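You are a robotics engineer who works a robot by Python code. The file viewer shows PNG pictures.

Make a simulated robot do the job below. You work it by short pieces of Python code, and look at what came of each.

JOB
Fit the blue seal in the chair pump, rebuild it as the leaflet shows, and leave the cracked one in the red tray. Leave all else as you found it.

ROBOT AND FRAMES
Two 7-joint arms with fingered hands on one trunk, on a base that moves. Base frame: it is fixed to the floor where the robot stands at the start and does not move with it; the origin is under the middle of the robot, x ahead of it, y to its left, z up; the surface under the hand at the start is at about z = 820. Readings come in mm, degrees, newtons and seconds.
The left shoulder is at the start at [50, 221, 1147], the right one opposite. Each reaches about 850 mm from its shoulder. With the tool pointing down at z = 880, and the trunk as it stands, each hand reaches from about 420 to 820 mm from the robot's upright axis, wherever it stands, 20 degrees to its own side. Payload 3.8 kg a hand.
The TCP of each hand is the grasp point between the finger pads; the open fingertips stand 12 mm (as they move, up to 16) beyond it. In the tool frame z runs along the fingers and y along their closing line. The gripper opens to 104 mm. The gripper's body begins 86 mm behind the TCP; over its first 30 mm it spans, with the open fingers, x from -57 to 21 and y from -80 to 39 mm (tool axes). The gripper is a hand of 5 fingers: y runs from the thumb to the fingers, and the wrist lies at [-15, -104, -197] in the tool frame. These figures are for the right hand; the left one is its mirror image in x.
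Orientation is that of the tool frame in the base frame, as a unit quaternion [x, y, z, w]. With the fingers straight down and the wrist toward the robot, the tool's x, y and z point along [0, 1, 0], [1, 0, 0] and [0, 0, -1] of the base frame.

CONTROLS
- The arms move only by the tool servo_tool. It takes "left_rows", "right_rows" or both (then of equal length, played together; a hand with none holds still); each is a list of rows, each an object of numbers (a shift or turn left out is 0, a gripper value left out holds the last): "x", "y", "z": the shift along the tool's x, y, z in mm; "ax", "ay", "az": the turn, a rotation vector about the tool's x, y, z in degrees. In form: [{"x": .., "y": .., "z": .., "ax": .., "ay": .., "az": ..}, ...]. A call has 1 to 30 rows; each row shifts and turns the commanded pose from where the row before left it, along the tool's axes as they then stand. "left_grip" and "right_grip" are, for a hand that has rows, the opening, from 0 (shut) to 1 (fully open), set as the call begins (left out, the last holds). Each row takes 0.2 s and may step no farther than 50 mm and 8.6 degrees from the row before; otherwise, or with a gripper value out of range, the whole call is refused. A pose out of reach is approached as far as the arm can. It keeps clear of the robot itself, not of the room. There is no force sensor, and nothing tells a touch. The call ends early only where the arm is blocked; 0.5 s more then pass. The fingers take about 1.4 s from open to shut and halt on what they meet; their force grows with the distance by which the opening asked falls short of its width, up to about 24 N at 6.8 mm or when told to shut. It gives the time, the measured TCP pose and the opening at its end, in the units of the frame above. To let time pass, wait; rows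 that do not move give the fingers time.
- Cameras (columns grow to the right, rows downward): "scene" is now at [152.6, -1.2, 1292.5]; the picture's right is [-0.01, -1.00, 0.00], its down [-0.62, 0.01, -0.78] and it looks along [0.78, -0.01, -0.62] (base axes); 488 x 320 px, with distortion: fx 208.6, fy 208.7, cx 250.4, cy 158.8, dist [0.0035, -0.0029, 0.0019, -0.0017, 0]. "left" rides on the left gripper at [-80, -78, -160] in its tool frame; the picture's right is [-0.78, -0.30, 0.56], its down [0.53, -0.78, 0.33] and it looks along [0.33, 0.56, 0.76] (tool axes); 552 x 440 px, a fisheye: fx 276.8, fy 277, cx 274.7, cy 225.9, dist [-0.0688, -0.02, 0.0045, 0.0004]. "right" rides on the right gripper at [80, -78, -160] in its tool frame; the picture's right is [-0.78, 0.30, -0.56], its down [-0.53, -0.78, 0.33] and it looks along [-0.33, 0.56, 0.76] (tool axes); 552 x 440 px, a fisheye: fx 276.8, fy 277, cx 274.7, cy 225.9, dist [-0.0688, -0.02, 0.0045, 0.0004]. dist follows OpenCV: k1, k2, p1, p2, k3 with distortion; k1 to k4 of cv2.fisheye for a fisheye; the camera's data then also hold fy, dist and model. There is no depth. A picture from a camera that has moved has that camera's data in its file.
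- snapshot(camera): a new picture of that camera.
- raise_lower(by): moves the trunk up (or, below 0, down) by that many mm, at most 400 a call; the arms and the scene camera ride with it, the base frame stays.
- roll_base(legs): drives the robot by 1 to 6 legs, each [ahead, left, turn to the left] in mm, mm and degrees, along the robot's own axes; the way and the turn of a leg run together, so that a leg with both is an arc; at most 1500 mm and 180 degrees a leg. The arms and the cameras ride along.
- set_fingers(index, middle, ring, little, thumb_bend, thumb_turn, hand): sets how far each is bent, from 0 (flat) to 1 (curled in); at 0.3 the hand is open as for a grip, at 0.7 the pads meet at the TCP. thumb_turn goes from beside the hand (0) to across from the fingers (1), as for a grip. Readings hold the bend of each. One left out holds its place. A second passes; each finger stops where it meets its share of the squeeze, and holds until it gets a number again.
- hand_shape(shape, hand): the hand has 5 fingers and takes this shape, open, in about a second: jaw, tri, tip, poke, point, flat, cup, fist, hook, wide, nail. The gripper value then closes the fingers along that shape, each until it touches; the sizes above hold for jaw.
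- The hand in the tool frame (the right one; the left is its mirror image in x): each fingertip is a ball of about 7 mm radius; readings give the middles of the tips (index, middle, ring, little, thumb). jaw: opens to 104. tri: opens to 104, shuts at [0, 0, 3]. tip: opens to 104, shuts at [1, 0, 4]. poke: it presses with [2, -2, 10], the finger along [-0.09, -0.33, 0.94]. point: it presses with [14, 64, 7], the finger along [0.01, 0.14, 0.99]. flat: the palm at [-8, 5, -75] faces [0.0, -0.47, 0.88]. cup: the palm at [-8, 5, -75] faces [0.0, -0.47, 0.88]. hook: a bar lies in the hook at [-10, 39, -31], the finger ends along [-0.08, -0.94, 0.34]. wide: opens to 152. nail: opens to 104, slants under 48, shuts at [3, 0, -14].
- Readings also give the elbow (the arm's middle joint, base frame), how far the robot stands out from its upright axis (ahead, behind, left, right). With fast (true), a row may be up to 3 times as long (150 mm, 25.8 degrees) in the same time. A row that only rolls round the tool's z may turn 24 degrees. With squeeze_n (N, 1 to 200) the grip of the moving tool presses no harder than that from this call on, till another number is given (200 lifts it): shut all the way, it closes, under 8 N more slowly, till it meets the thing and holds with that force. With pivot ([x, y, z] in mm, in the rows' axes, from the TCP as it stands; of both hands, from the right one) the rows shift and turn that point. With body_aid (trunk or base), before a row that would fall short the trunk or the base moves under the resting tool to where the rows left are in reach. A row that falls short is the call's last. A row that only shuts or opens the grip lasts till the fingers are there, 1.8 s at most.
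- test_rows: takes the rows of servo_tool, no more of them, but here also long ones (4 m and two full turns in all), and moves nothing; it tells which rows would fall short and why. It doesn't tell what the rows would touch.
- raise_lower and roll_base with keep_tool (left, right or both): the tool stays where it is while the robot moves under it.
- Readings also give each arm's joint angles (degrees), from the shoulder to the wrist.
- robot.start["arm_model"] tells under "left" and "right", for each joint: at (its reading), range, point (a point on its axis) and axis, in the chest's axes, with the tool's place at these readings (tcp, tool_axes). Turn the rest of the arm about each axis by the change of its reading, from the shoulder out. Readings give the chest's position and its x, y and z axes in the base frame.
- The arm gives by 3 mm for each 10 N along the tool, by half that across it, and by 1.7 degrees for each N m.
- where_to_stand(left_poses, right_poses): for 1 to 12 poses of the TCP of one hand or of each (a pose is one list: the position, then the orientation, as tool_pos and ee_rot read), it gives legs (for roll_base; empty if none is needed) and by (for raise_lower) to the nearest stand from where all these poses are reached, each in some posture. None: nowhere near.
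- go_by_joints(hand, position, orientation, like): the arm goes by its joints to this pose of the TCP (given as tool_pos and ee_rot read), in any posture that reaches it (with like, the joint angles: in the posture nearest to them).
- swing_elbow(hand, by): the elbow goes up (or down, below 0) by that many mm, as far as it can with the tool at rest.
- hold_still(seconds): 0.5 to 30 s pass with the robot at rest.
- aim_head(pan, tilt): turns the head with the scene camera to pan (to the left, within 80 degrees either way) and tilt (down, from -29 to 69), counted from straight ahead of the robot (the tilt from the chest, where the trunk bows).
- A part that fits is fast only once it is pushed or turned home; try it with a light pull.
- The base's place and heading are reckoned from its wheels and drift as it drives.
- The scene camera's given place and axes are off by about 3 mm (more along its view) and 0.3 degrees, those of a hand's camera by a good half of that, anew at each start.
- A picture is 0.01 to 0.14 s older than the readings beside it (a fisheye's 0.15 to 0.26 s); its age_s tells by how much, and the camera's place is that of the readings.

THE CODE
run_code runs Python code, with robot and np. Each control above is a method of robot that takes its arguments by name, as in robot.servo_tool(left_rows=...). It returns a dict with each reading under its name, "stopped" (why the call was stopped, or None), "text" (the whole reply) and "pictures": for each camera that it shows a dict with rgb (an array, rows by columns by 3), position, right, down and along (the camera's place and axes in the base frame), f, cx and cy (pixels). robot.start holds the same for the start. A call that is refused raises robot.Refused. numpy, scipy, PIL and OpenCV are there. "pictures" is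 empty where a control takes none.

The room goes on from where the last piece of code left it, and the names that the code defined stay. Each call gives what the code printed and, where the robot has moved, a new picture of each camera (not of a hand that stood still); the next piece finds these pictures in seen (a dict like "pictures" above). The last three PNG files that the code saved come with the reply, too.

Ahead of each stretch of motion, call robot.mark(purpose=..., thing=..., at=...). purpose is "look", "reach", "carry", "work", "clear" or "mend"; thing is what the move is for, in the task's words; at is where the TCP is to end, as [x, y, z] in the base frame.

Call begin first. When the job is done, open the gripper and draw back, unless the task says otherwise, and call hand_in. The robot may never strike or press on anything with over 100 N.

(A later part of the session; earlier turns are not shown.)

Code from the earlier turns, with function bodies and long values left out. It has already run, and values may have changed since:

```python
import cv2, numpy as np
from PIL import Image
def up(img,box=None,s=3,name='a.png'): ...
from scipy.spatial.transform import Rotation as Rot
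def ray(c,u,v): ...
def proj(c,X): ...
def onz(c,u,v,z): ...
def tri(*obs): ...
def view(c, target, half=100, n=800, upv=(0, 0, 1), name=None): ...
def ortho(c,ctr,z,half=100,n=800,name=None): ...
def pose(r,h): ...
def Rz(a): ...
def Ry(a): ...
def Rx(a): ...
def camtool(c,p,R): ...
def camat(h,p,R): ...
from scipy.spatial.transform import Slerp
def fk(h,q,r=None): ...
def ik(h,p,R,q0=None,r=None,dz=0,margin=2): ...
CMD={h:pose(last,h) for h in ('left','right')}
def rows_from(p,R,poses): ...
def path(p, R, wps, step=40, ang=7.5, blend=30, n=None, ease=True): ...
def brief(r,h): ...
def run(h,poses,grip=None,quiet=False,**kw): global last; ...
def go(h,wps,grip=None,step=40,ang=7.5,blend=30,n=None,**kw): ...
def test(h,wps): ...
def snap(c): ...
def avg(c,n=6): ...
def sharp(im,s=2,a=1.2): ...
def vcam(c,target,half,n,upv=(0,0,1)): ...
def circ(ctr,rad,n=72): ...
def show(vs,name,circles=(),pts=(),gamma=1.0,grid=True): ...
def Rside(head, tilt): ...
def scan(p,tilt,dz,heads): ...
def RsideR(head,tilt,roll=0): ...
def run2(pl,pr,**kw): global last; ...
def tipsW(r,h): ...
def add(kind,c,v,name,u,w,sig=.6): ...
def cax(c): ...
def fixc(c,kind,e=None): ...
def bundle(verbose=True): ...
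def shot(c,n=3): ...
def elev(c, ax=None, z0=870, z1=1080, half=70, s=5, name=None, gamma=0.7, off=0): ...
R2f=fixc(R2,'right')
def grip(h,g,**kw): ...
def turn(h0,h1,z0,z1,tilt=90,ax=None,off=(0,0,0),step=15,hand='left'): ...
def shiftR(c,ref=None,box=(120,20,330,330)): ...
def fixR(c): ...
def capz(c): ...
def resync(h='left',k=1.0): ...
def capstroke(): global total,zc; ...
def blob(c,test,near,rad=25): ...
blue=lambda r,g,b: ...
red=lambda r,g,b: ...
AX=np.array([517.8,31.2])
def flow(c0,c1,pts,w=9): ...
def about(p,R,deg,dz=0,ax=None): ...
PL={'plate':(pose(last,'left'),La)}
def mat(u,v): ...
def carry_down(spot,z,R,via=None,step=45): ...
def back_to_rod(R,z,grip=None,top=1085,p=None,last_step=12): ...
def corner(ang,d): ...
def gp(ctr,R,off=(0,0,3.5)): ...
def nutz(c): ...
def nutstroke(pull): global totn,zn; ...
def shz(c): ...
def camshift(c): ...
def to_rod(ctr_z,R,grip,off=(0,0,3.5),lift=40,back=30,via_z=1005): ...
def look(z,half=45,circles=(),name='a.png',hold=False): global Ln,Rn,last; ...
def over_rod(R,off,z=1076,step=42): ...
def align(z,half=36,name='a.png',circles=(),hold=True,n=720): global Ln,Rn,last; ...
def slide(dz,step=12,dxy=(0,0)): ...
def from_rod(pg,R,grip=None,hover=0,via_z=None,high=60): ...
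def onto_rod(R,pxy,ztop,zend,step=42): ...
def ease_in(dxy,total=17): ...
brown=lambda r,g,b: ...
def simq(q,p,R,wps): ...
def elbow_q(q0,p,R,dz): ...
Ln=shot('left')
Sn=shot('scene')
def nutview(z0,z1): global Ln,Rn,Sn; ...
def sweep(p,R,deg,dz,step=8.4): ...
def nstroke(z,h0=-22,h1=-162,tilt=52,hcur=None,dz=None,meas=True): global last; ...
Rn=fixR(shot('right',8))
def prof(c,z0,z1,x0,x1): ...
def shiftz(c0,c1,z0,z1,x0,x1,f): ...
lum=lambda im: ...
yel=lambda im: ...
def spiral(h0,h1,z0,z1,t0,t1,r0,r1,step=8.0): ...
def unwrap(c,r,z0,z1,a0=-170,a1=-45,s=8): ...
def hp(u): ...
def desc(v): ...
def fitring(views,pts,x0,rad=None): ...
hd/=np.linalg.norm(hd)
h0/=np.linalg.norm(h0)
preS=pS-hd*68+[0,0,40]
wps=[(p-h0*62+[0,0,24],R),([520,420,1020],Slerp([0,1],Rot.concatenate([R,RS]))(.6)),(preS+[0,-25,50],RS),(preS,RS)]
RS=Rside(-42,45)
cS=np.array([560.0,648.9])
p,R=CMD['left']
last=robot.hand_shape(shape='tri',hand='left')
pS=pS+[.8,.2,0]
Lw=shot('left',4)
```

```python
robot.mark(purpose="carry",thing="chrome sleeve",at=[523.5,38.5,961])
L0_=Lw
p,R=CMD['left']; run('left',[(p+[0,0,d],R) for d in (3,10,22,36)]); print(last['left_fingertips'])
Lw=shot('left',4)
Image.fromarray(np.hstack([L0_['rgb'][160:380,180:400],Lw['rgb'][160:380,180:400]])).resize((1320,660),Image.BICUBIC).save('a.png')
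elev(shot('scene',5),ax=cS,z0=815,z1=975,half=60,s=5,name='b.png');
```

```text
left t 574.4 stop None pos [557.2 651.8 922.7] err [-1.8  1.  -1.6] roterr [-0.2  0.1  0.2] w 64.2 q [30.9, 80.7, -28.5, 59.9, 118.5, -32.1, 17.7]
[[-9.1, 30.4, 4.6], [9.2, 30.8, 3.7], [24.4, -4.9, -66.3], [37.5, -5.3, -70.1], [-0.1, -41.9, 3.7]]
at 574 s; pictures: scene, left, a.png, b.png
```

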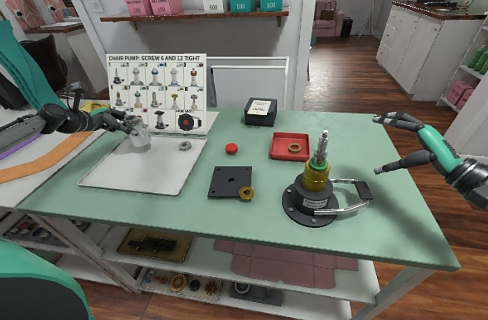

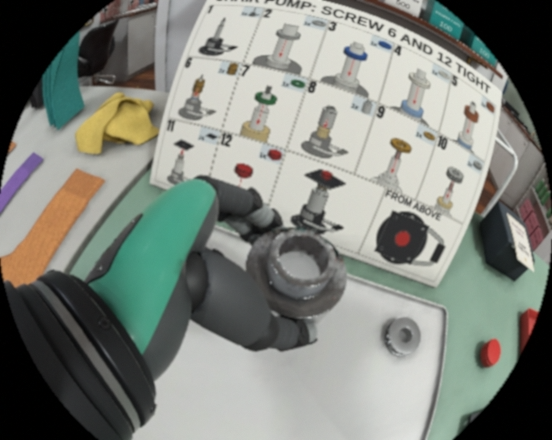

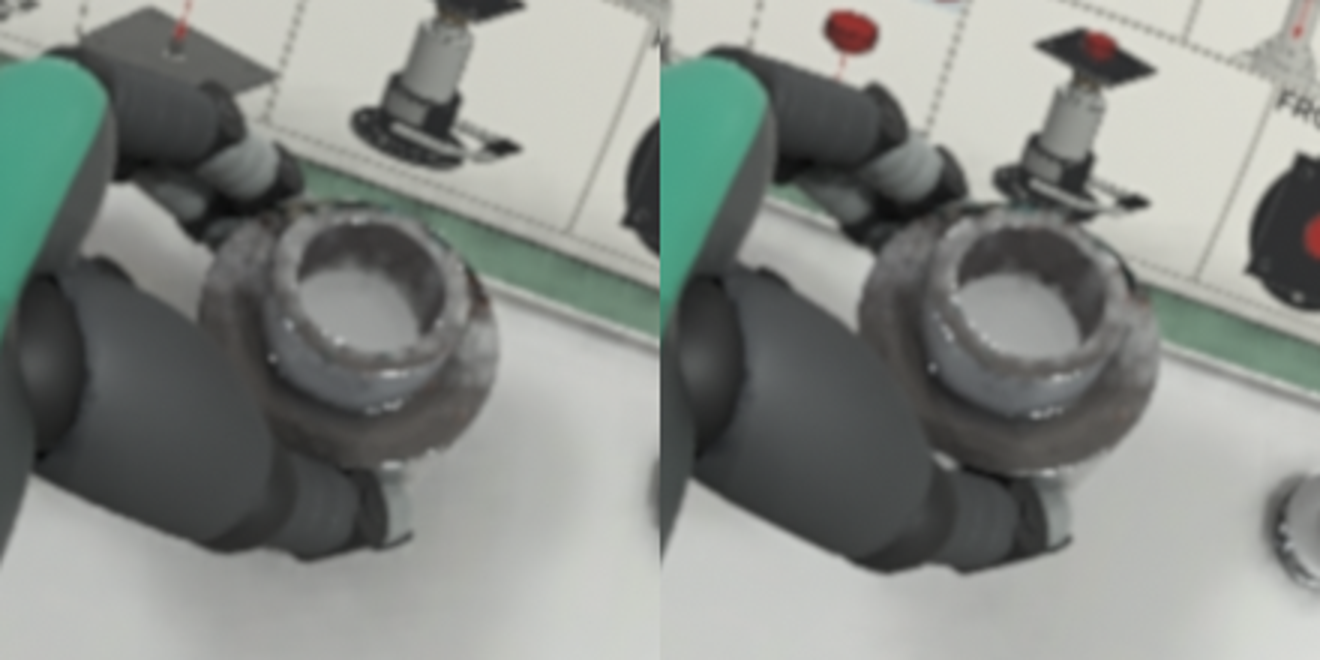

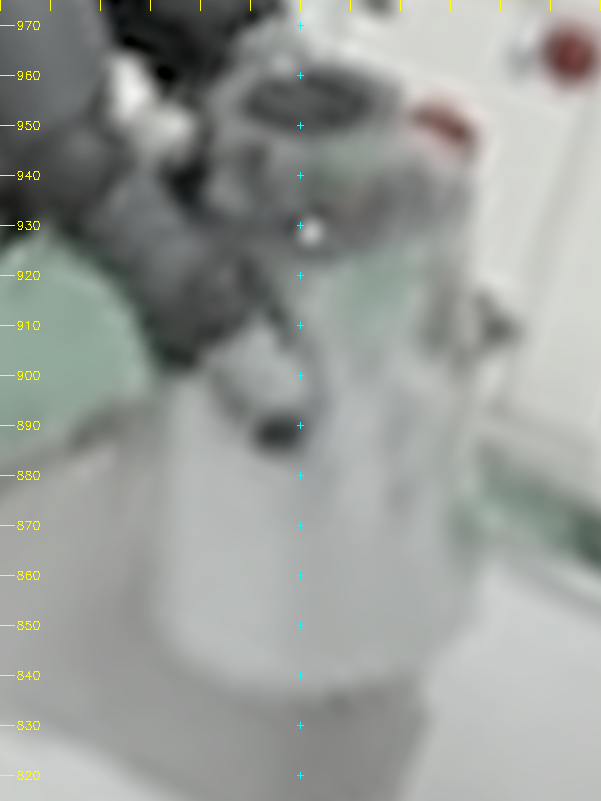

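```python
Rs=Rside(-92,45)
p,R=CMD['left']
print(simq(np.array(last['left_joint angles']),p,R,[(p+[0,0,60],R),([528,150,1146],Rs),([523.7,38.5,1140],Rs),([523.7,38.5,1045],Rs)]))
onto_rod(Rs,(523.7,38.5),1140,1046,step=38)
last=robot.hold_still(seconds=.5); brief(last,'left')
def slview(z0,z1,half=48,s=6):
    global Rn,Sn,Ln
    Rn=fixR(shot('right')); Sn=shot('scene',5); Ln=shot('left'); print(camshift(Rn))
    Image.fromarray(np.hstack([elev(q,z0=z0,z1=z1,half=half,s=s) for q in (Rn,Sn)])).save('a.png')
slview(930,1100)
```

```text
[ 60.  47. -42. 117.  64. -61.  69.]
left t 580.8 stop None pos [ 522.4   40.  1043.8] err [-1.3  1.5 -2.2] roterr [-0.2  0.1  0.2] w 64.3 q [-25.8, 145.6, 26.5, 116.9, 122.0, 0.1, 63.2]
[[-9.0, 30.9, 3.7], [8.8, 30.5, 3.0], [25.3, -4.1, -65.3], [37.5, -5.3, -70.1], [-0.1, -41.9, 3.7]]
left t 581.3 stop None pos [ 522.1   39.8 1043.5] err [-1.6  1.3 -2.5] roterr [-0.2  0.1  0.3] w 64.2 q [-25.6, 145.9, 26.3, 117.0, 122.1, 0.4, 63.2]
[-0.1 -0.1]
at 581 s; pictures: scene, left, a.png
```

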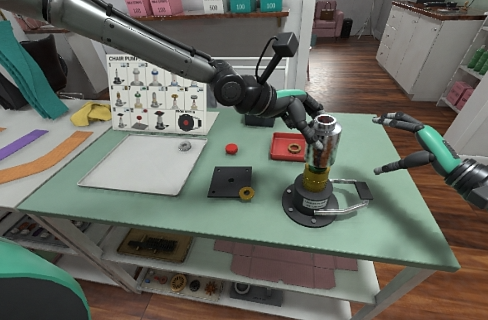

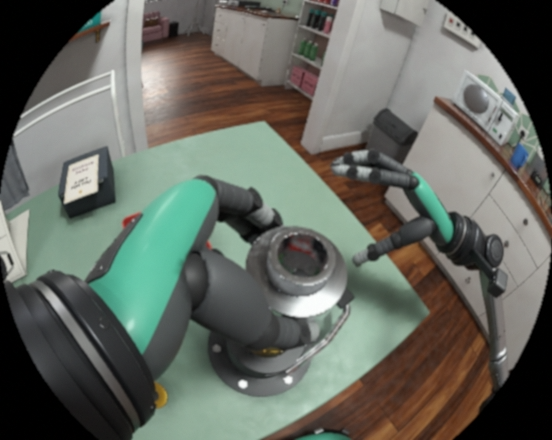

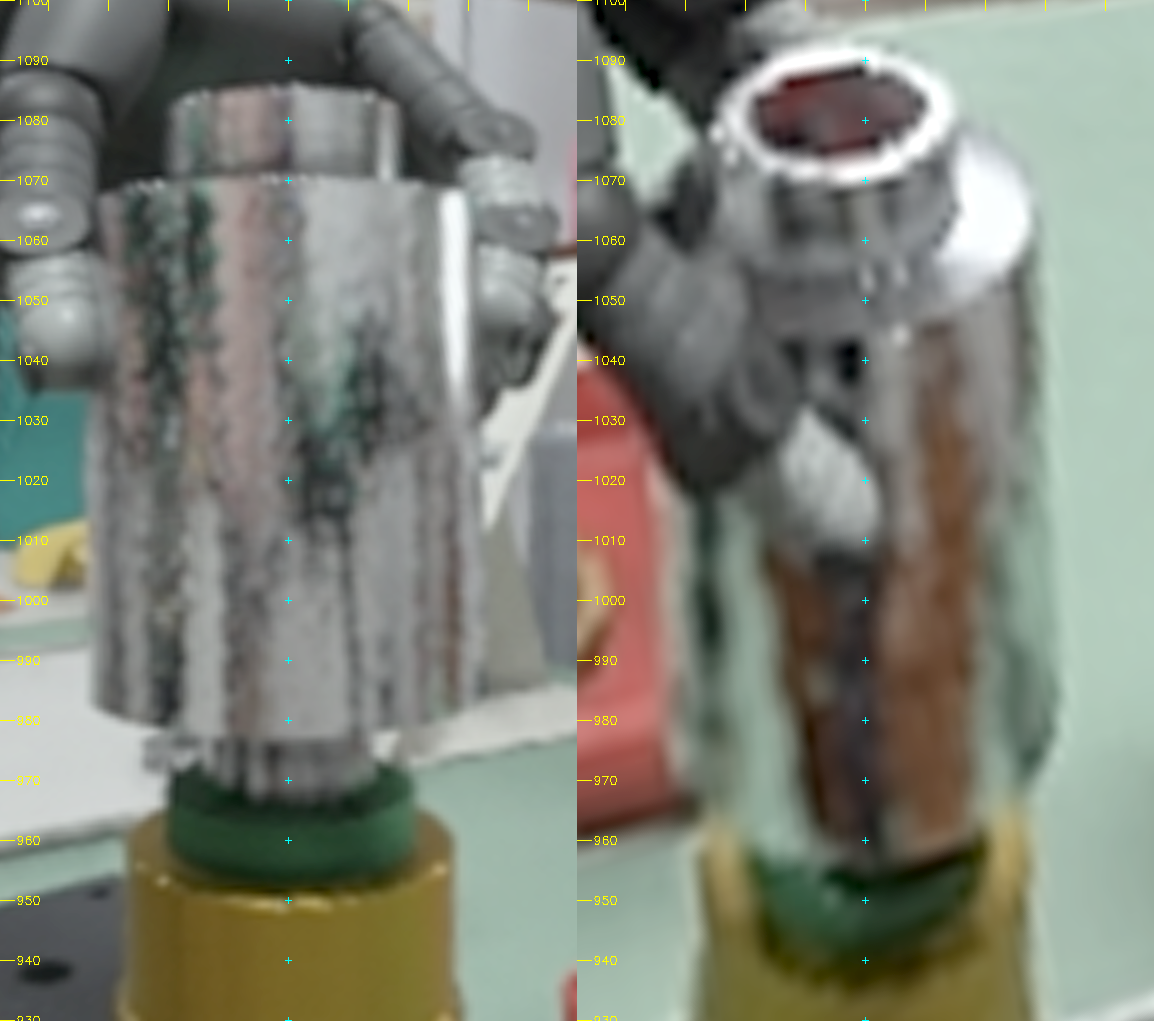

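```python
p,R=CMD['left']; R2_=Rx(2.6)*Rs; q=p+[0.1,-2.8,0]
ps=[(p+[0,-1.4,-3],Rx(1.3)*Rs),(q+[0,0,-9],R2_),(q+[0,0,-18],R2_),(q+[0,0,-28],R2_),(q+[0,0,-37],R2_),(q+[0,0,-43],R2_)]
r=robot.test_rows(left_rows=rows_from(p,R,ps+[(q+[0,0,-86],R2_)])); print(r['text'][:300])
if 'every row is in reach' in r['text']:
    run('left',ps); print(last['left_fingertips']); last=robot.hold_still(seconds=.5); slview(890,1060)
```

```text
every row is in reach
left fingertips at the last pose, as now bent (base frame): [[554.0, 26.0, 961.0], [554.0, 40.0, 949.0], [522.0, 99.0, 989.0], [521.0, 112.0, 985.0], [482.0, 34.0, 956.0]]
left t 582.9 stop None pos [ 523.4   36.8 1000.7] err [-0.4  1.1 -2.3] roterr [0.2 0.4 0.1] w 64.3 q [-40.4, 137.0, 39.2, 116.3, 65.4, -12.1, 107.8]
[[-9.0, 30.9, 3.7], [8.8, 30.5, 3.0], [25.3, -4.1, -65.3], [37.5, -5.3, -70.1], [-0.2, -42.3, 3.7]]
[-0.  0.]
at 583 s; pictures: scene, left, a.png
```

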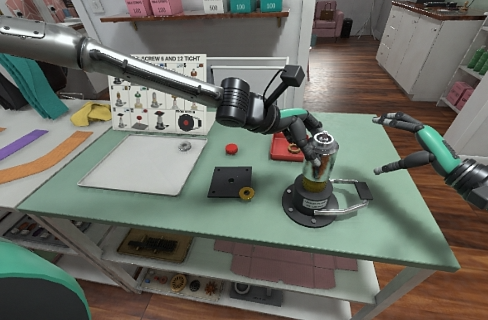

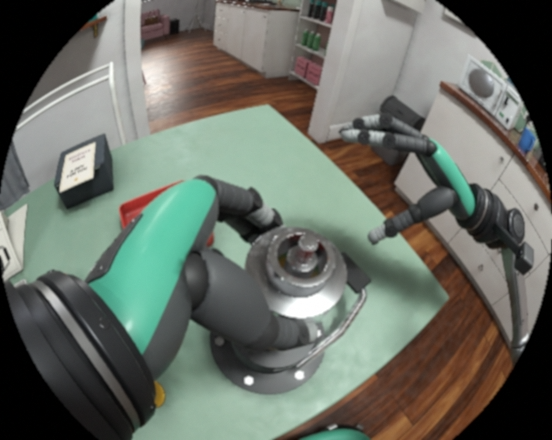

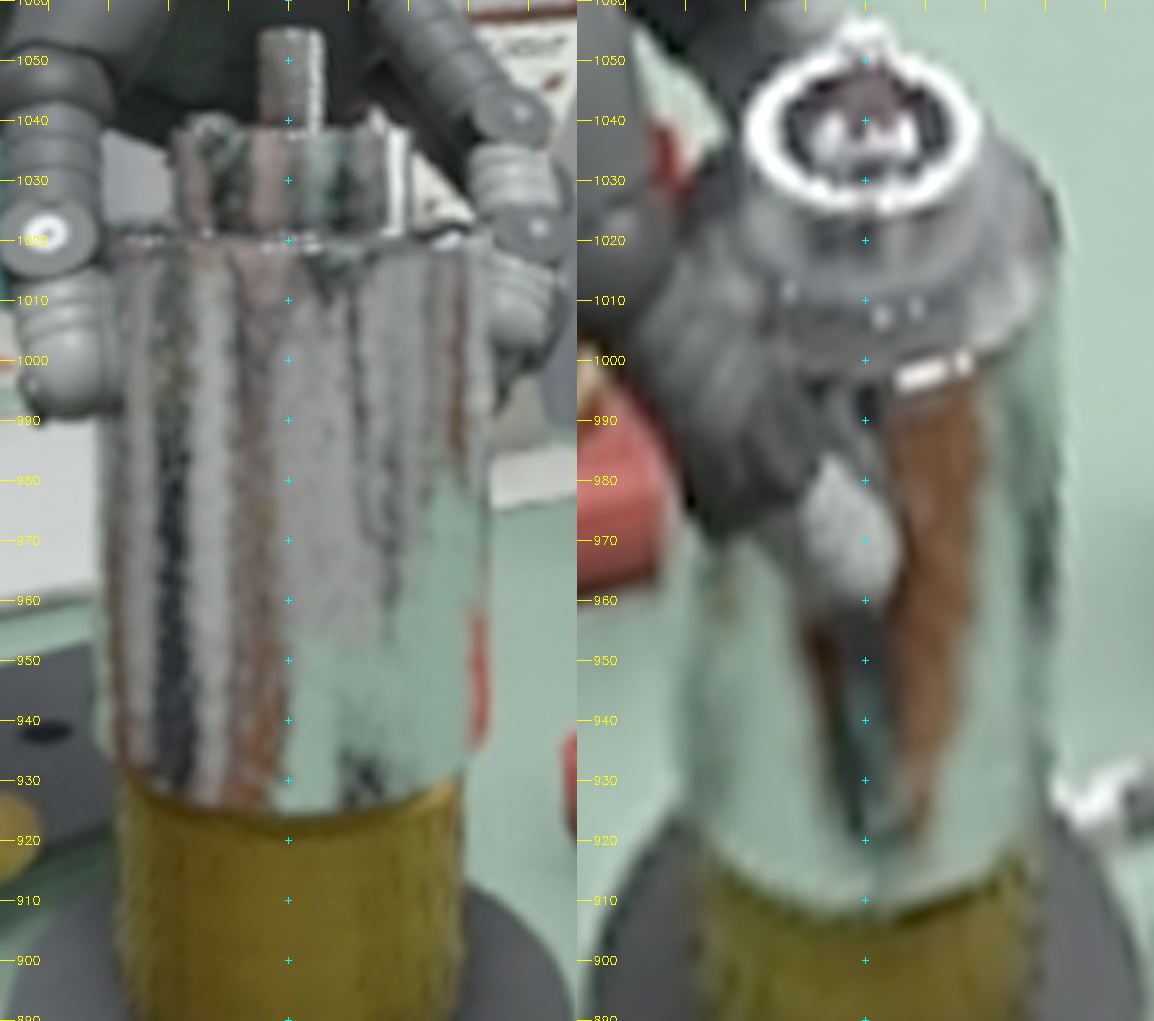

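```python
p,R=CMD['left']
run('left',[(p+[0,0,-d],R) for d in (2,6,11,17,23,28,33,38,42,44.5)]); print(last['left_fingertips']); slview(870,1040)
```

```text
left t 585.6 stop None pos [523.2  35.6 958.3] err [-0.6 -0.1 -0.2] roterr [0.2 0.4 0.1] w 66.2 q [-53.4, 132.9, 46.9, 115.6, 51.1, -16.1, 113.2]
[[-9.2, 29.6, 4.0], [8.8, 30.5, 3.0], [25.3, -4.1, -65.3], [37.5, -5.3, -70.1], [-0.2, -42.3, 3.7]]
[-0.1 -0.1]
at 586 s; pictures: scene, left, a.png
```

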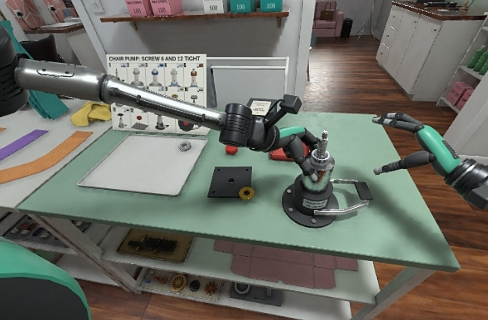

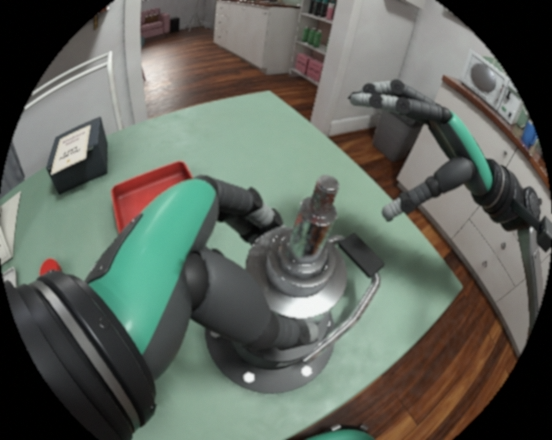

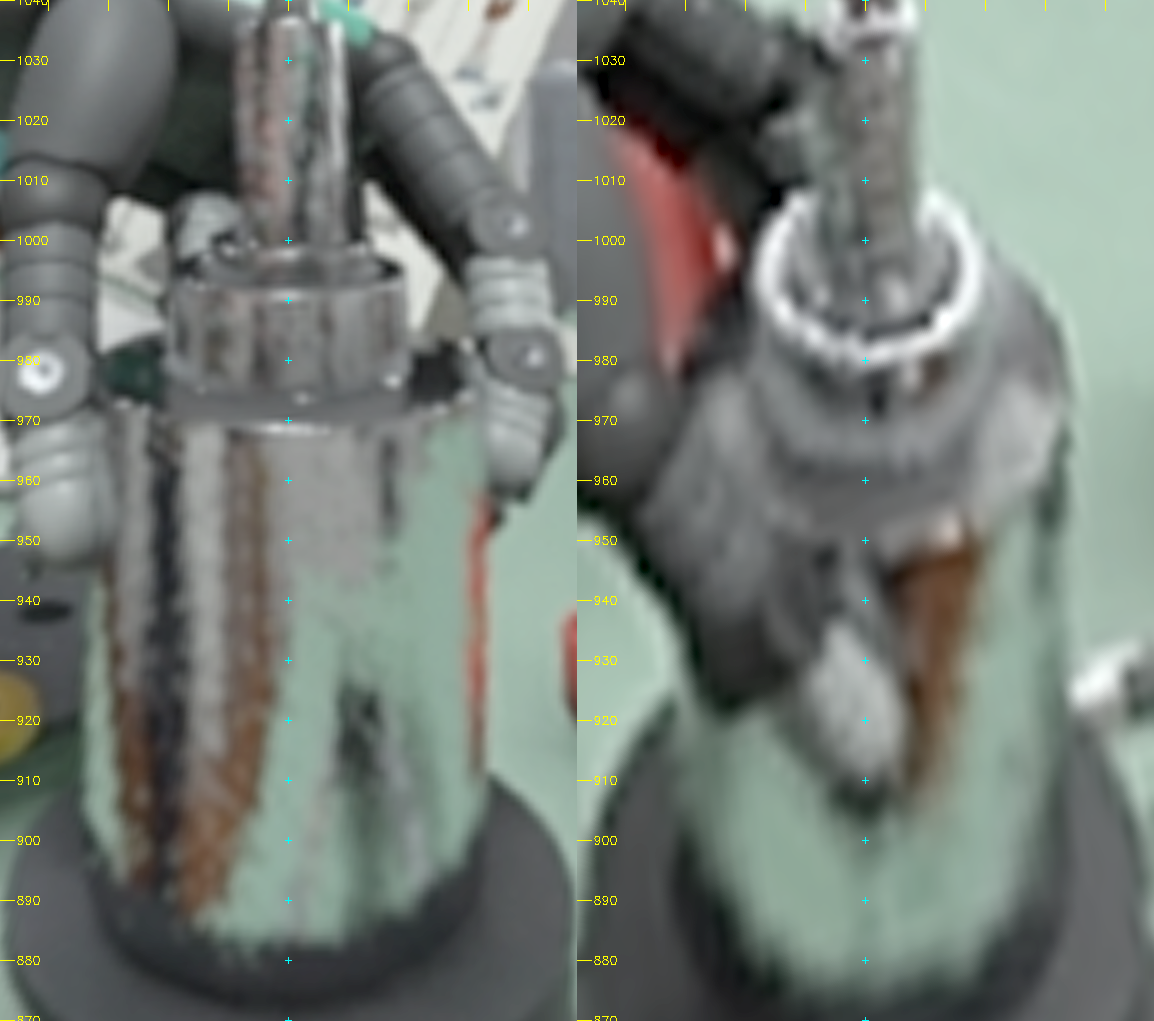

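```python
robot.mark(purpose="clear",thing="chrome sleeve",at=[float(v) for v in CMD['left'][0]])
run('left',[CMD['left']],grip=.97); print(last['left_fingertips'], last['left_elbow'] if 'left_elbow' in last else [k for k in last])
Rn=fixR(shot('right',6))
Image.fromarray(np.hstack([elev(q,z0=870,z1=1040,half=48,s=6) for q in (R2f,Rn)])).save('a.png')
print(shiftz(R2f,Rn,962,975,-10,10,lum),shiftz(R2f,Rn,876,890,-10,10,lum))
```

```text
left t 587.8 stop None pos [522.9  35.5 958.5] err [-0.9 -0.2  0. ] roterr [0.2 0.4 0.1] w 97.6 q [-53.4, 132.9, 46.9, 115.6, 51.2, -16.1, 113.2]
[[-8.9, 58.4, 3.7], [9.2, 57.3, 4.3], [25.4, -6.8, -54.9], [35.6, -8.2, -62.2], [0.4, -58.3, 2.5]] [245.4, 420.0, 1234.9]
0.23285226791763428 -1.3307377774269369
at 588 s; pictures: scene, left, a.png
```

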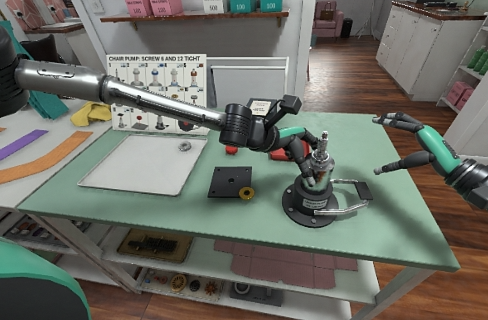

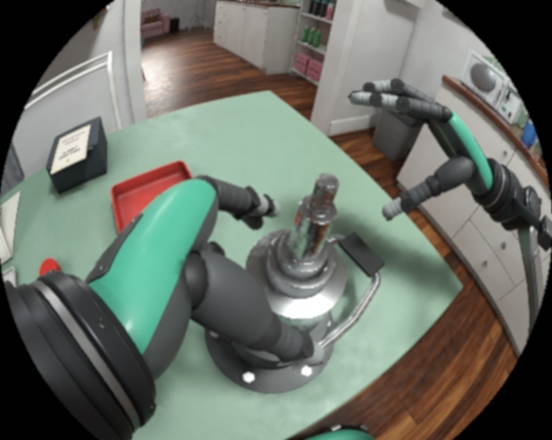

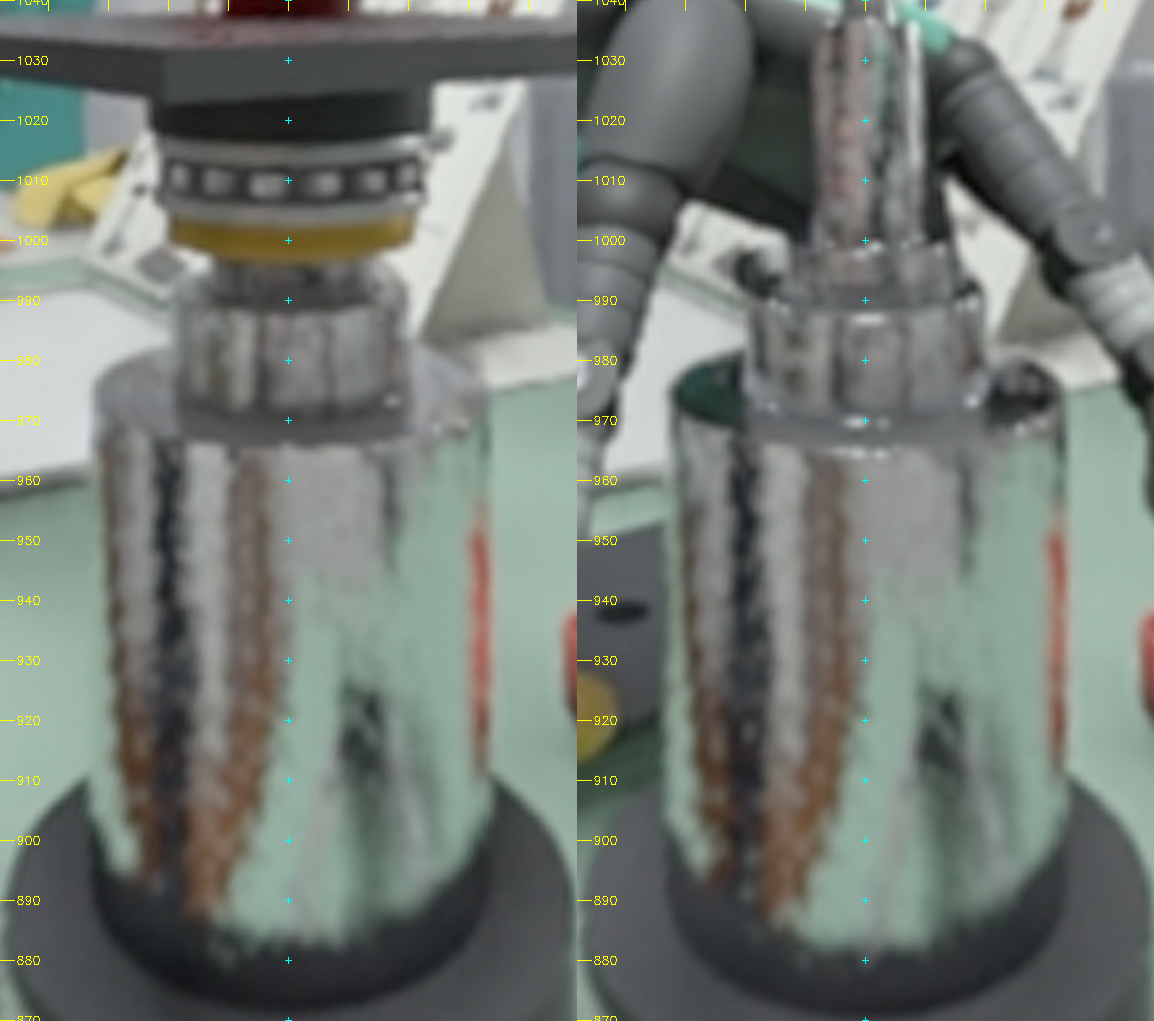

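```python
pY,RY=PL['yellow'][0]
p,R=CMD['left']; Rm=Rside(-100,56)
robot.mark(purpose="reach",thing="yellow washer",at=[479,199,844.5])
go('left',[(p+[1,70,18],R),([500,165,985],Rm)],step=36,blend=40)
print(last['left_elbow'])
last=robot.swing_elbow(hand='left',by=-260); brief(last,'left'); print(last['left_elbow'], last['text'][:200])
```

```text
left t 589.4 stop None pos [499.6 164.5 982. ] err [-0.4 -0.5 -3. ] roterr [0.1 0.2 0.3] w 97.6 q [-18.0, 146.6, 2.4, 116.6, 46.7, 17.2, 119.1]
[183.5, 382.1, 1356.0]
left t 590.8 stop None pos [499.5 164.5 981.6] err [-0.5 -0.5 -3.4] roterr [0.1 0.2 0.3] w 97.6 q [-20.6, 131.9, 11.7, 116.5, -12.8, 12.9, 170.1]
[170.1, 433.4, 1310.2] t: 590.8
left_tool_pos: [499.5, 164.5, 981.6]
left_ee_rot: [0.73, 0.617, -0.224, 0.187]
left_gripper_width: 97.6
left_shape: tri
left_bend: [0.31, 0.31, 0.95, 0.96, 0.33, 0.97]
left_fingertips: [[-8.9
at 591 s; pictures: scene, left
```

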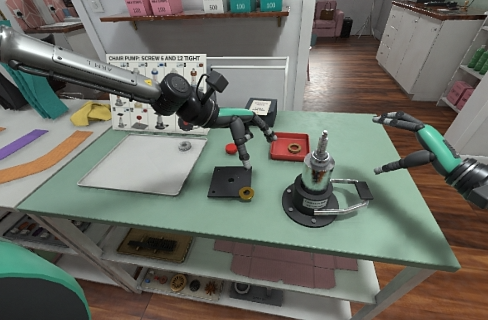

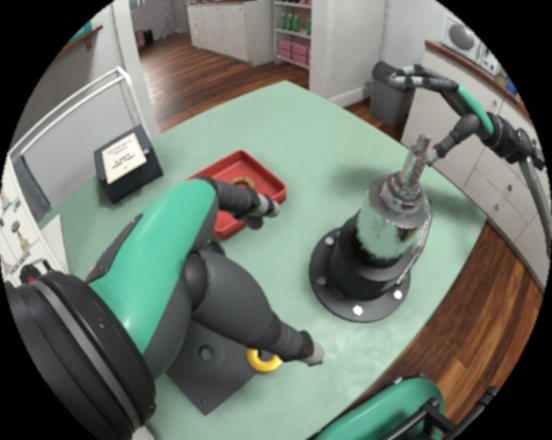

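```python
qc=np.array(last['left_joint angles'])
for hd_ in (-95,-110,-125):
  for zz in (960,930):
    Rg=Rside(hd_,90); pg=np.array([480,205,zz])
    qg,e,er=ik('left',pg,Rg,np.array([50,40,-35,115,55,-90,55.])); print(hd_,zz,qg.round(),round(e,1),round(er,1))
```

```text
-95 960 [ 47.  57. -32. 128.  49. -88.  44.] 0.0 0.0
-95 930 [ 43.  58. -34. 128.  45. -83.  45.] 0.0 0.0
-110 960 [ 44.  60. -29. 125.  59. -80.  27.] 0.0 0.0
-110 930 [ 41.  61. -31. 125.  56. -75.  28.] 0.0 0.0
-125 960 [ 42.  58. -24. 121.  68. -78.   8.] 0.0 0.0
-125 930 [ 39.  60. -27. 121.  66. -72.   7.] 0.0 0.0
at 591 s; pictures: none, as the robot has not moved
```

```python
HB=np.array([[x,y,z] for x in (-24,58) for y in (-68,74) for z in (11,-60,-129)]+[[-80,-78,-160],[-110,-100,-160],[15,-104,-197]],float)
def jpath(q0,q1,n=21,verbose=True):
    dmin=1e9; zmin=1e9; P=[]
    for t in np.linspace(0,1,n):
        pp,RR,pts=fk('left',q0+(q1-q0)*t); W=pp+RR.apply(HB); P.append(np.r_[pp,pts[3]])
        low=W[W[:,2]<1075]
        if len(low): dmin=min(dmin,np.linalg.norm(low[:,:2]-AX,axis=1).min())
        zmin=min(zmin,W[:,2].min())
    P=np.array(P)
    if verbose: print(P[::4].round())
    return round(dmin),round(zmin),np.abs(P[:,:3]-np.linspace(P[0,:3],P[-1,:3],n)).max(0).round()
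for pg,Rg in (([480,205,940],Rside(-110,90)),([480,205,940],Rside(-125,90)),([490,230,985],Rside(-105,75))):
    qg,e,er=ik('left',pg,Rg,np.array([40,60,-30,120,55,-70,40.])); print(pg,qg.round(),jpath(qc,qg))
# rows instead: what the robot says of going straight on
p,R=CMD['left']
r=robot.test_rows(left_rows=rows_from(p,R,path(p,R,[([480,203,900],RY),([479,199,844.5],RY)]))); print(r['text'][:400])
print(simq(qc,p,R,[([480,203,900],RY),([479,199,844.5],RY)]))
```

```text
[[ 500.  166.  984.  170.  435. 1312.]
 [ 559.  250. 1043.  115.  479. 1276.]
 [ 577.  332. 1053.   82.  506. 1216.]
 [ 566.  357. 1011.   79.  514. 1148.]
 [ 535.  303.  960.  107.  502. 1085.]
 [ 480.  205.  940.  158.  472. 1043.]]
[480, 205, 940] [ 44.  62. -32. 125.  57. -75.  28.] (109, 922, array([ 86., 170.,  88.]))
[[ 500.  166.  984.  170.  435. 1312.]
 [ 562.  253. 1046.  116.  479. 1276.]
 [ 580.  340. 1054.   83.  506. 1217.]
 [ 567.  367. 1008.   79.  514. 1149.]
 [ 534.  309.  955.  106.  503. 1087.]
 [ 480.  205.  940.  156.  474. 1043.]]
[480, 205, 940] [ 43.  62. -30. 121.  69. -71.   9.] (109, 923, array([ 89., 181.,  90.]))
[[ 500.  166.  984.  170.  435. 1312.]
 [ 568.  248. 1061.  118.  477. 1279.]
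 [ 590.  339. 1085.   85.  504. 1224.]
 [ 578.  377. 1050.   78.  514. 1160.]
 [ 546.  330. 1000.  100.  507. 1100.]
 [ 490.  230.  985.  145.  483. 1054.]]
[490, 230, 985] [ 41.  65. -21. 118.  75. -73.  27.] (109, 942, array([ 94., 174., 101.]))
every row is in reach
left fingertips at the last pose, as now bent (base frame): [[521.0, 159.0, 839.0], [530.0, 175.0, 838.0], [487.0, 224.0, 898.0], [492.0, 234.0, 905.0], [430.0, 233.0, 841.0]]
[-37. 144.  10. 118.  14.  -5. 106.]
at 591 s; pictures: scene
```

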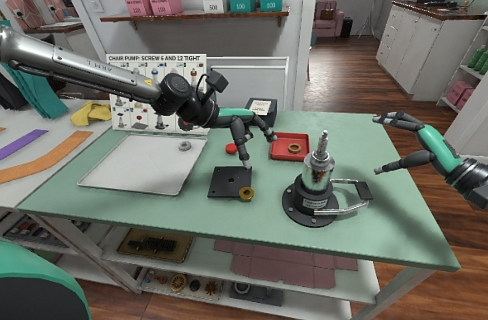

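```python
ph=np.array([479.6,200,930.]); qg,_,_=ik('left',ph,RY,np.array([42,56,-27,121,66,-76,8.]))
last=robot.go_by_joints(hand='left',position=[float(v) for v in ph],orientation=[float(v) for v in RY.as_quat()],like=[float(v) for v in qg])
CMD['left']=(ph,RY); brief(last,'left'); print(last['left_elbow'])
Lw=shot('left',4); cY=[479,199]
show([vcam(Lw,[*cY,842],55,700),vcam(fixR(shot('right',4)),[*cY,842],55,700)],'a.png',circles=[([*cY,844.5],20),([*cY,844.5],9)],gamma=.8)
```

```text
left t 594.3 stop None pos [480.3 198.7 931.5] err [ 0.7 -1.3  1.5] roterr [-0.2 -0.2  0.2] w 97.6 q [38.4, 58.7, -26.3, 121.2, 65.3, -73.2, 7.9]
[152.3, 460.7, 1023.4]
at 594 s; pictures: scene, left, a.png
```

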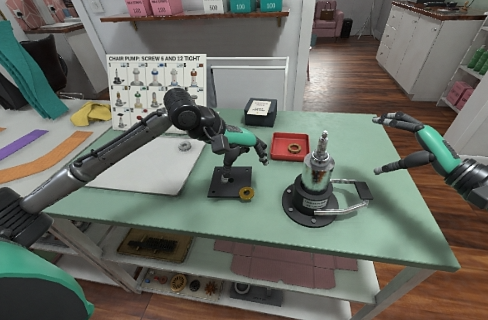

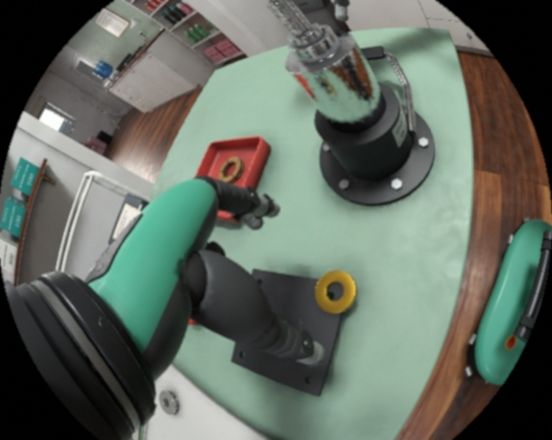

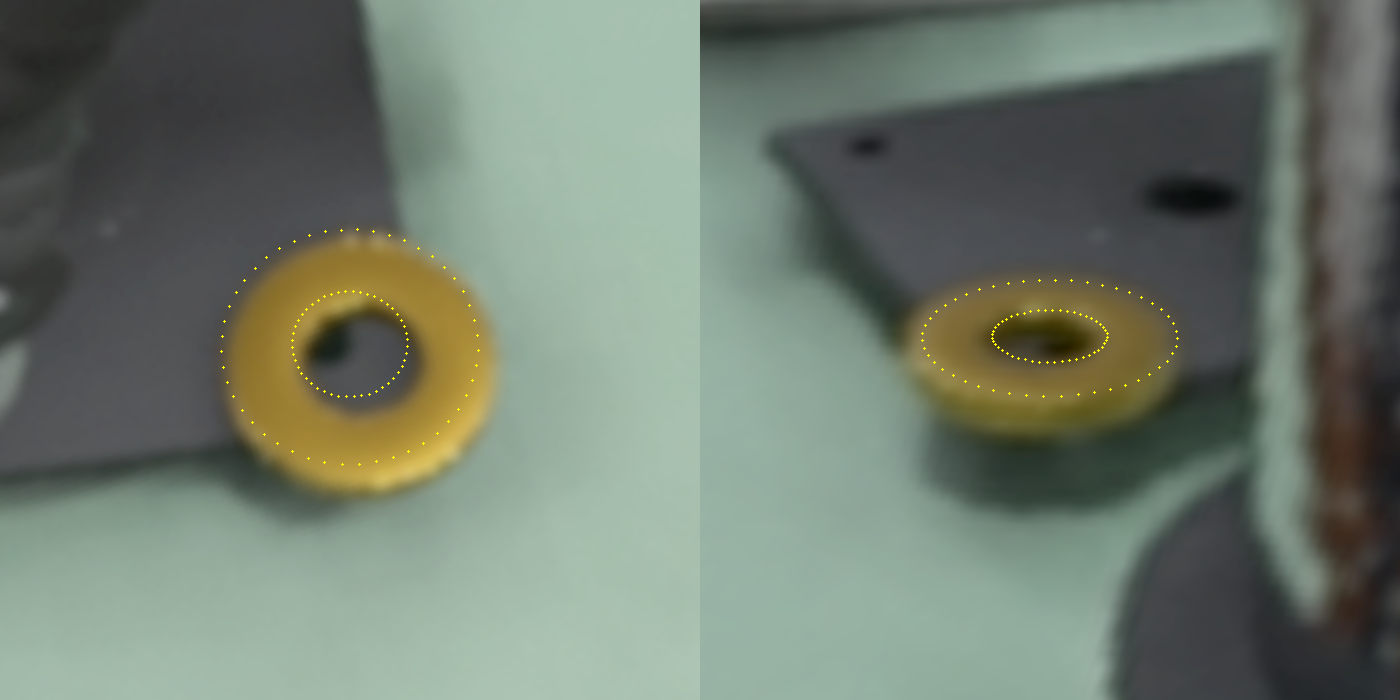

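```python
cY=np.array([478.2,198.0]); pg=np.array([*cY,845.2])
p,R=CMD['left']
ps=path(p,R,[(pg+[0,0,14],R)],step=30)+[(pg+[0,0,7],R),(pg+[0,0,2],R),(pg,R)]
run('left',ps,grip=.52); print(last['left_fingertips'])
def yview(c,z,half=50):
    global Lw,Rn
    Lw=shot('left',4); Rn=fixR(shot('right',4))
    show([vcam(Lw,[*c,z],half,700),vcam(Rn,[*c,z],half,700)],'a.png',pts=list(tipsW(last,'left')[[0,1,4]]),gamma=.8); print(tipsW(last,'left')[[0,1,4]].round(1))
yview(cY,842)
```

```text
left t 596.2 stop None pos [479.  199.5 844.7] err [ 0.8  1.5 -0.5] roterr [-0.1 -0.1  0. ] w 53.8 q [29.3, 57.6, -30.2, 117.8, 57.7, -62.4, 5.5]
[[-7.8, 34.3, 4.2], [8.1, 34.6, 3.4], [25.4, -6.8, -54.9], [35.6, -8.2, -62.2], [-0.6, -34.7, 2.4]]
[[502.6 173.4 840.6]
 [512.  186.3 841.4]
 [450.2 218.9 842.2]]
at 596 s; pictures: scene, left, a.png
```

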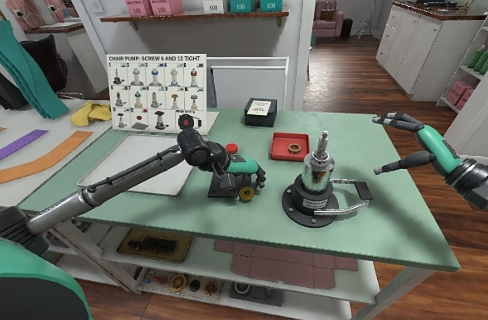

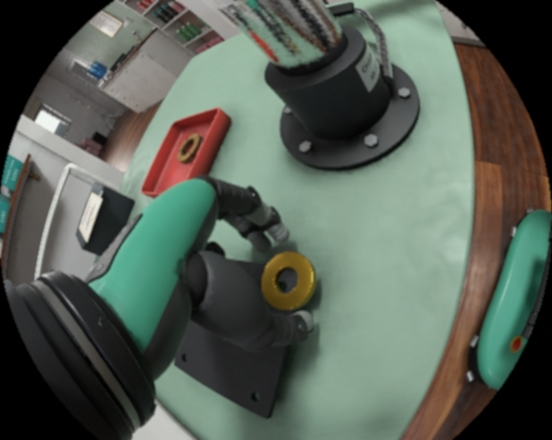

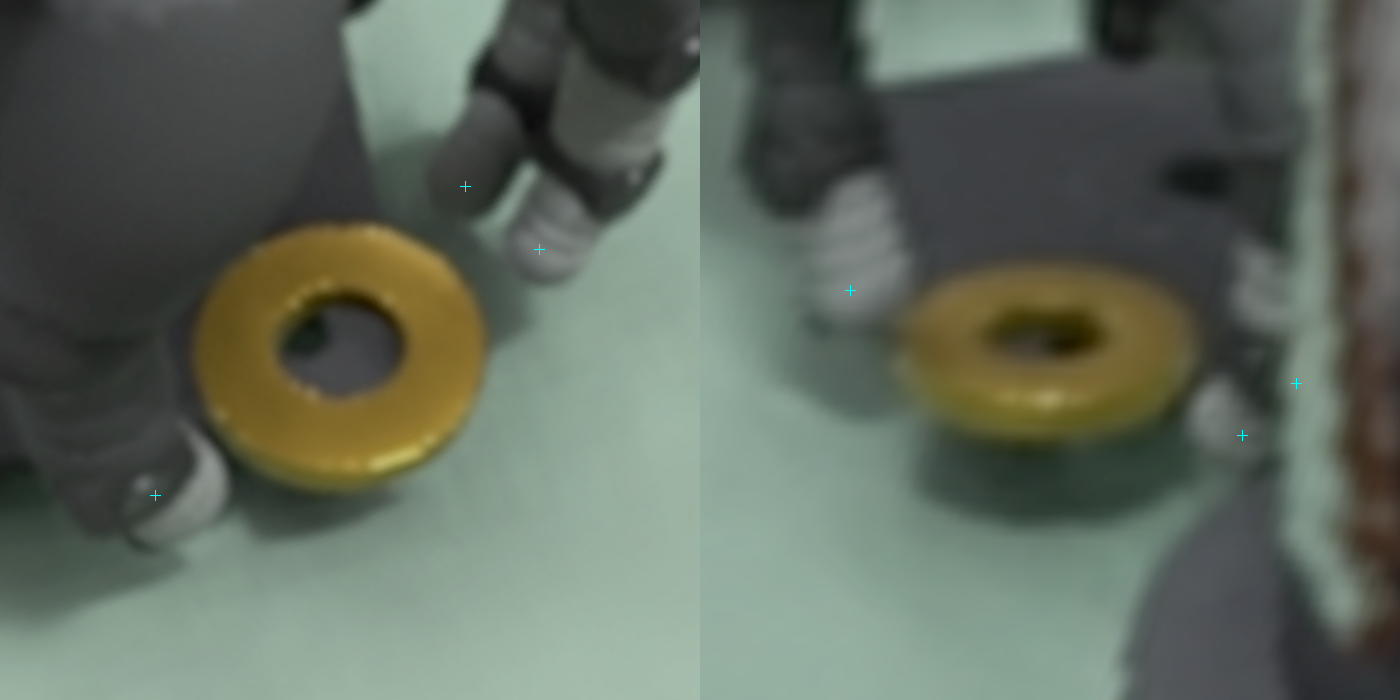

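```python
p,R=CMD['left']; run('left',[(p+[-.3,.2,-1.1],R)],quiet=True)
grip('left',0,squeeze_n=12)
robot.mark(purpose="carry",thing="yellow washer",at=[517.8,31.2,1006])
p,R=CMD['left']; run('left',[(p+[0,0,d],R) for d in (2.5,8,16)]); print(last['left_fingertips'])
yview(cY,856)
```

```text
left t 598.5 stop None pos [480.2 197.6 844.1] err [ 2.3 -0.6  0. ] roterr [-0.1 -0.1  0. ] w 35.9 q [29.0, 57.8, -30.1, 118.0, 57.7, -62.2, 5.6]
 tips [[-9.2, 24.2, 4.1], [8.1, 23.7, 3.3], [25.3, -6.8, -61.2], [35.8, -6.8, -66.1], [-0.6, -26.6, 3.2]] [0.57, 0.58, 0.99, 1.0, 0.56, 1.0]
 tipsW [[494.8, 176.2, 840.1], [504.3, 190.6, 840.8], [458.1, 212.3, 840.9]]
left t 599.6 stop None pos [477.9 198.1 860.4] err [ 0.  -0.1  0.3] roterr [-0.1 -0.1  0. ] w 35.6 q [30.5, 58.2, -29.3, 119.1, 59.0, -64.3, 6.2]
[[-7.3, 23.2, 3.9], [8.9, 24.1, 3.1], [24.9, -4.2, -65.9], [37.0, -4.9, -70.8], [-1.7, -24.5, 2.7]]
[[492.7 178.8 856.5]
 [502.8 191.6 857.3]
 [456.9 210.7 857.7]]
at 600 s; pictures: scene, left, a.png
```

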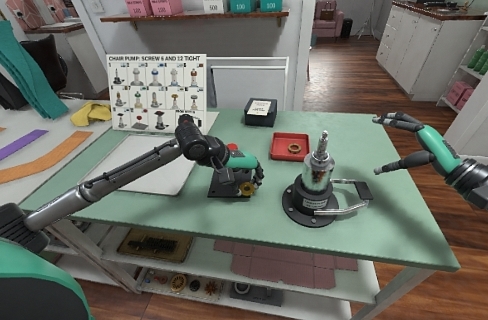

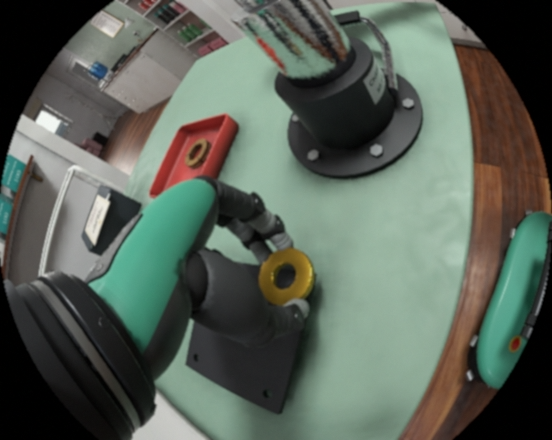

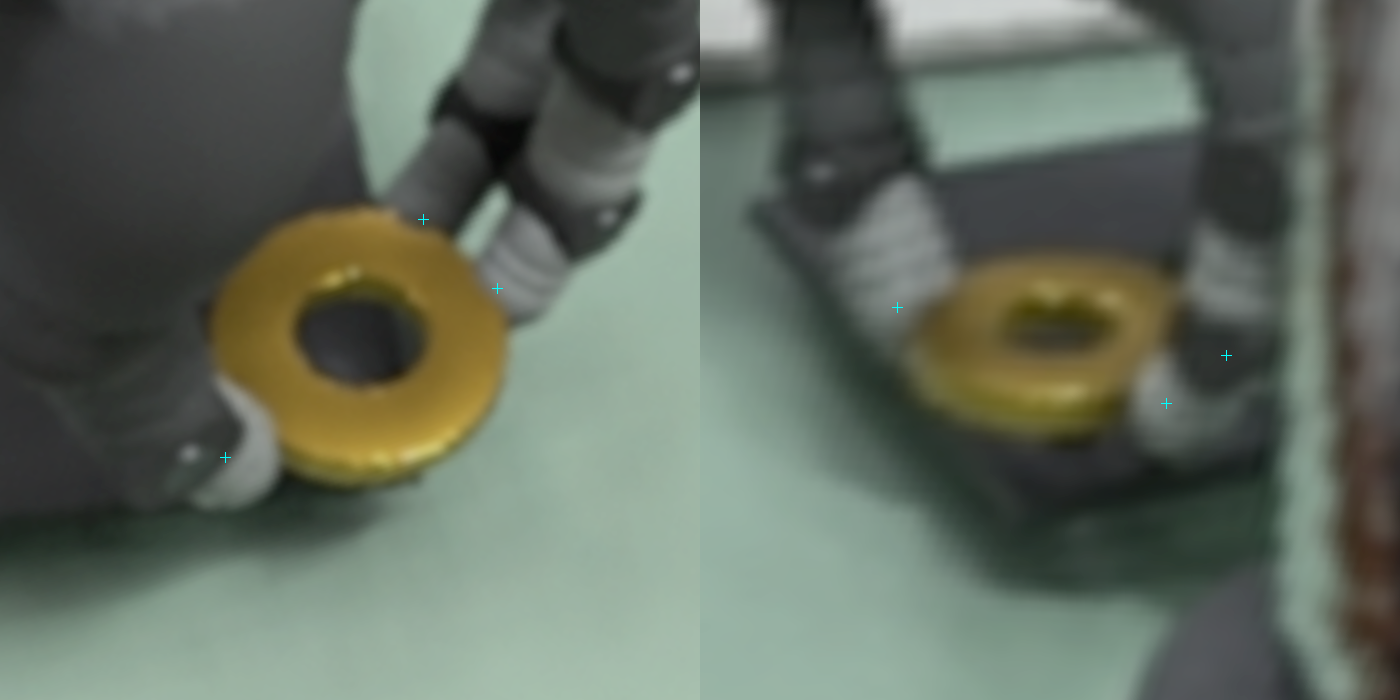

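```python
last=robot.hold_still(seconds=.5); print(last['left_fingertips'])
Lw=shot('left',8); Rn=fixR(shot('right',8)); Sn=shot('scene',8)
vs=[vcam(c,[*cY,857],36,720) for c in (Lw,Rn)]
show(vs,'a.png',gamma=.8)
```

```text
[[-7.3, 23.2, 3.9], [8.9, 24.1, 3.1], [24.9, -4.2, -65.9], [37.0, -4.9, -70.8], [-1.7, -24.5, 2.7]]
at 600 s; pictures: scene, a.png
```

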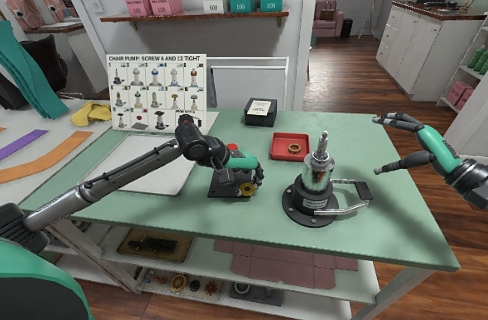

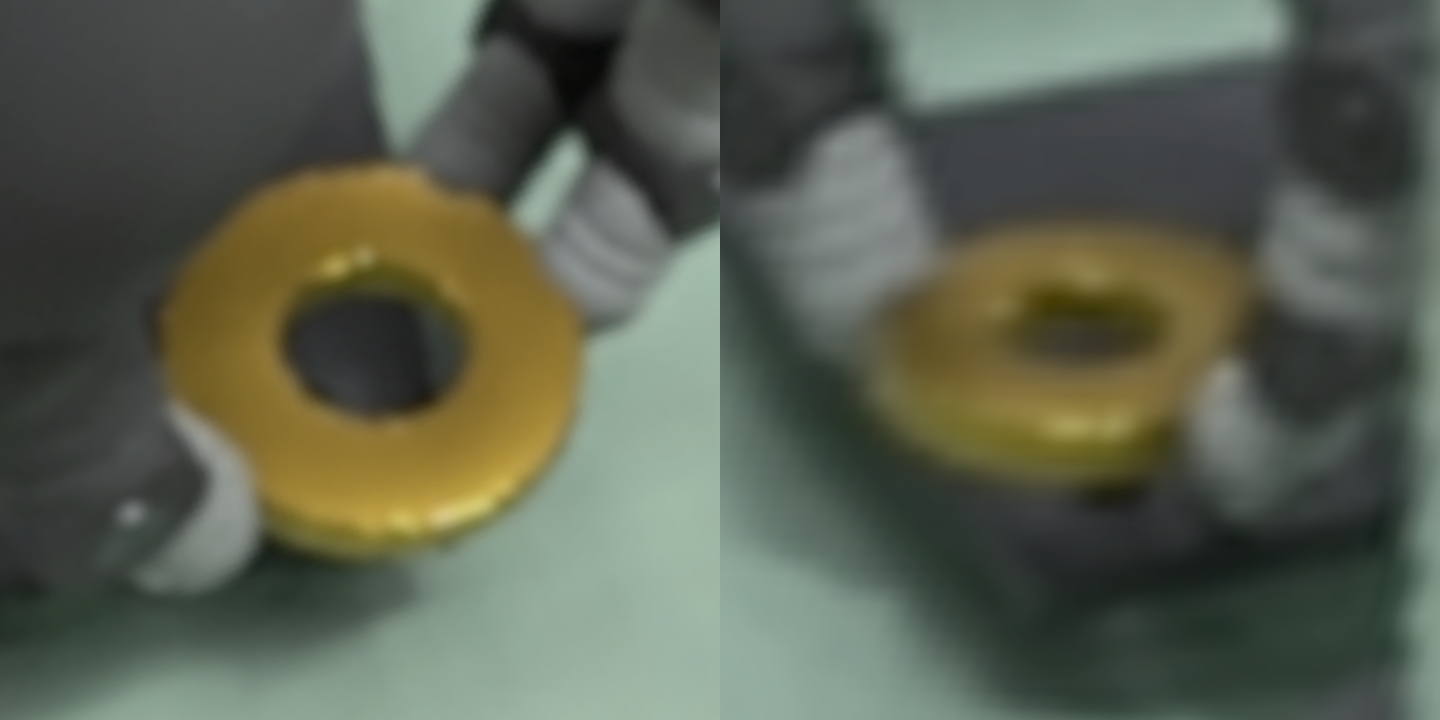

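```python
P0=[(163,345),(180,285),(235,205),(300,170),(385,163),(500,208),(545,265),(580,335),(577,405),(540,465),(480,510),(400,528),(310,518)]
P1=[(x-720,y) for x,y in [(868,365),(895,305),(960,255),(1040,222),(1120,218),(1200,232),(1250,265),(1205,365),(1160,405),(1080,425),(980,422),(905,400)]]
x,rms,C=fitring(vs,[P0,P1],[479,198,860,-.1,.05,21]); print(x.round(2),rms,'low dir',np.degrees(np.arctan2(x[4],x[3])),'tilt',np.degrees(np.arctan(np.hypot(x[3],x[4]))))
show(vs,'a.png',pts=list(C[::2]),gamma=.8); print(CMD['left'][0],pose(last,'left')[0])
```

```text
[477.  196.3 862.4  -0.2  -0.1  19.9] 4.769773556478463 low dir -154.1628443570301 tilt 10.0142684254035
[477.9 198.2 860.1] [477.8 198.2 860.4]
at 600 s; pictures: a.png
```

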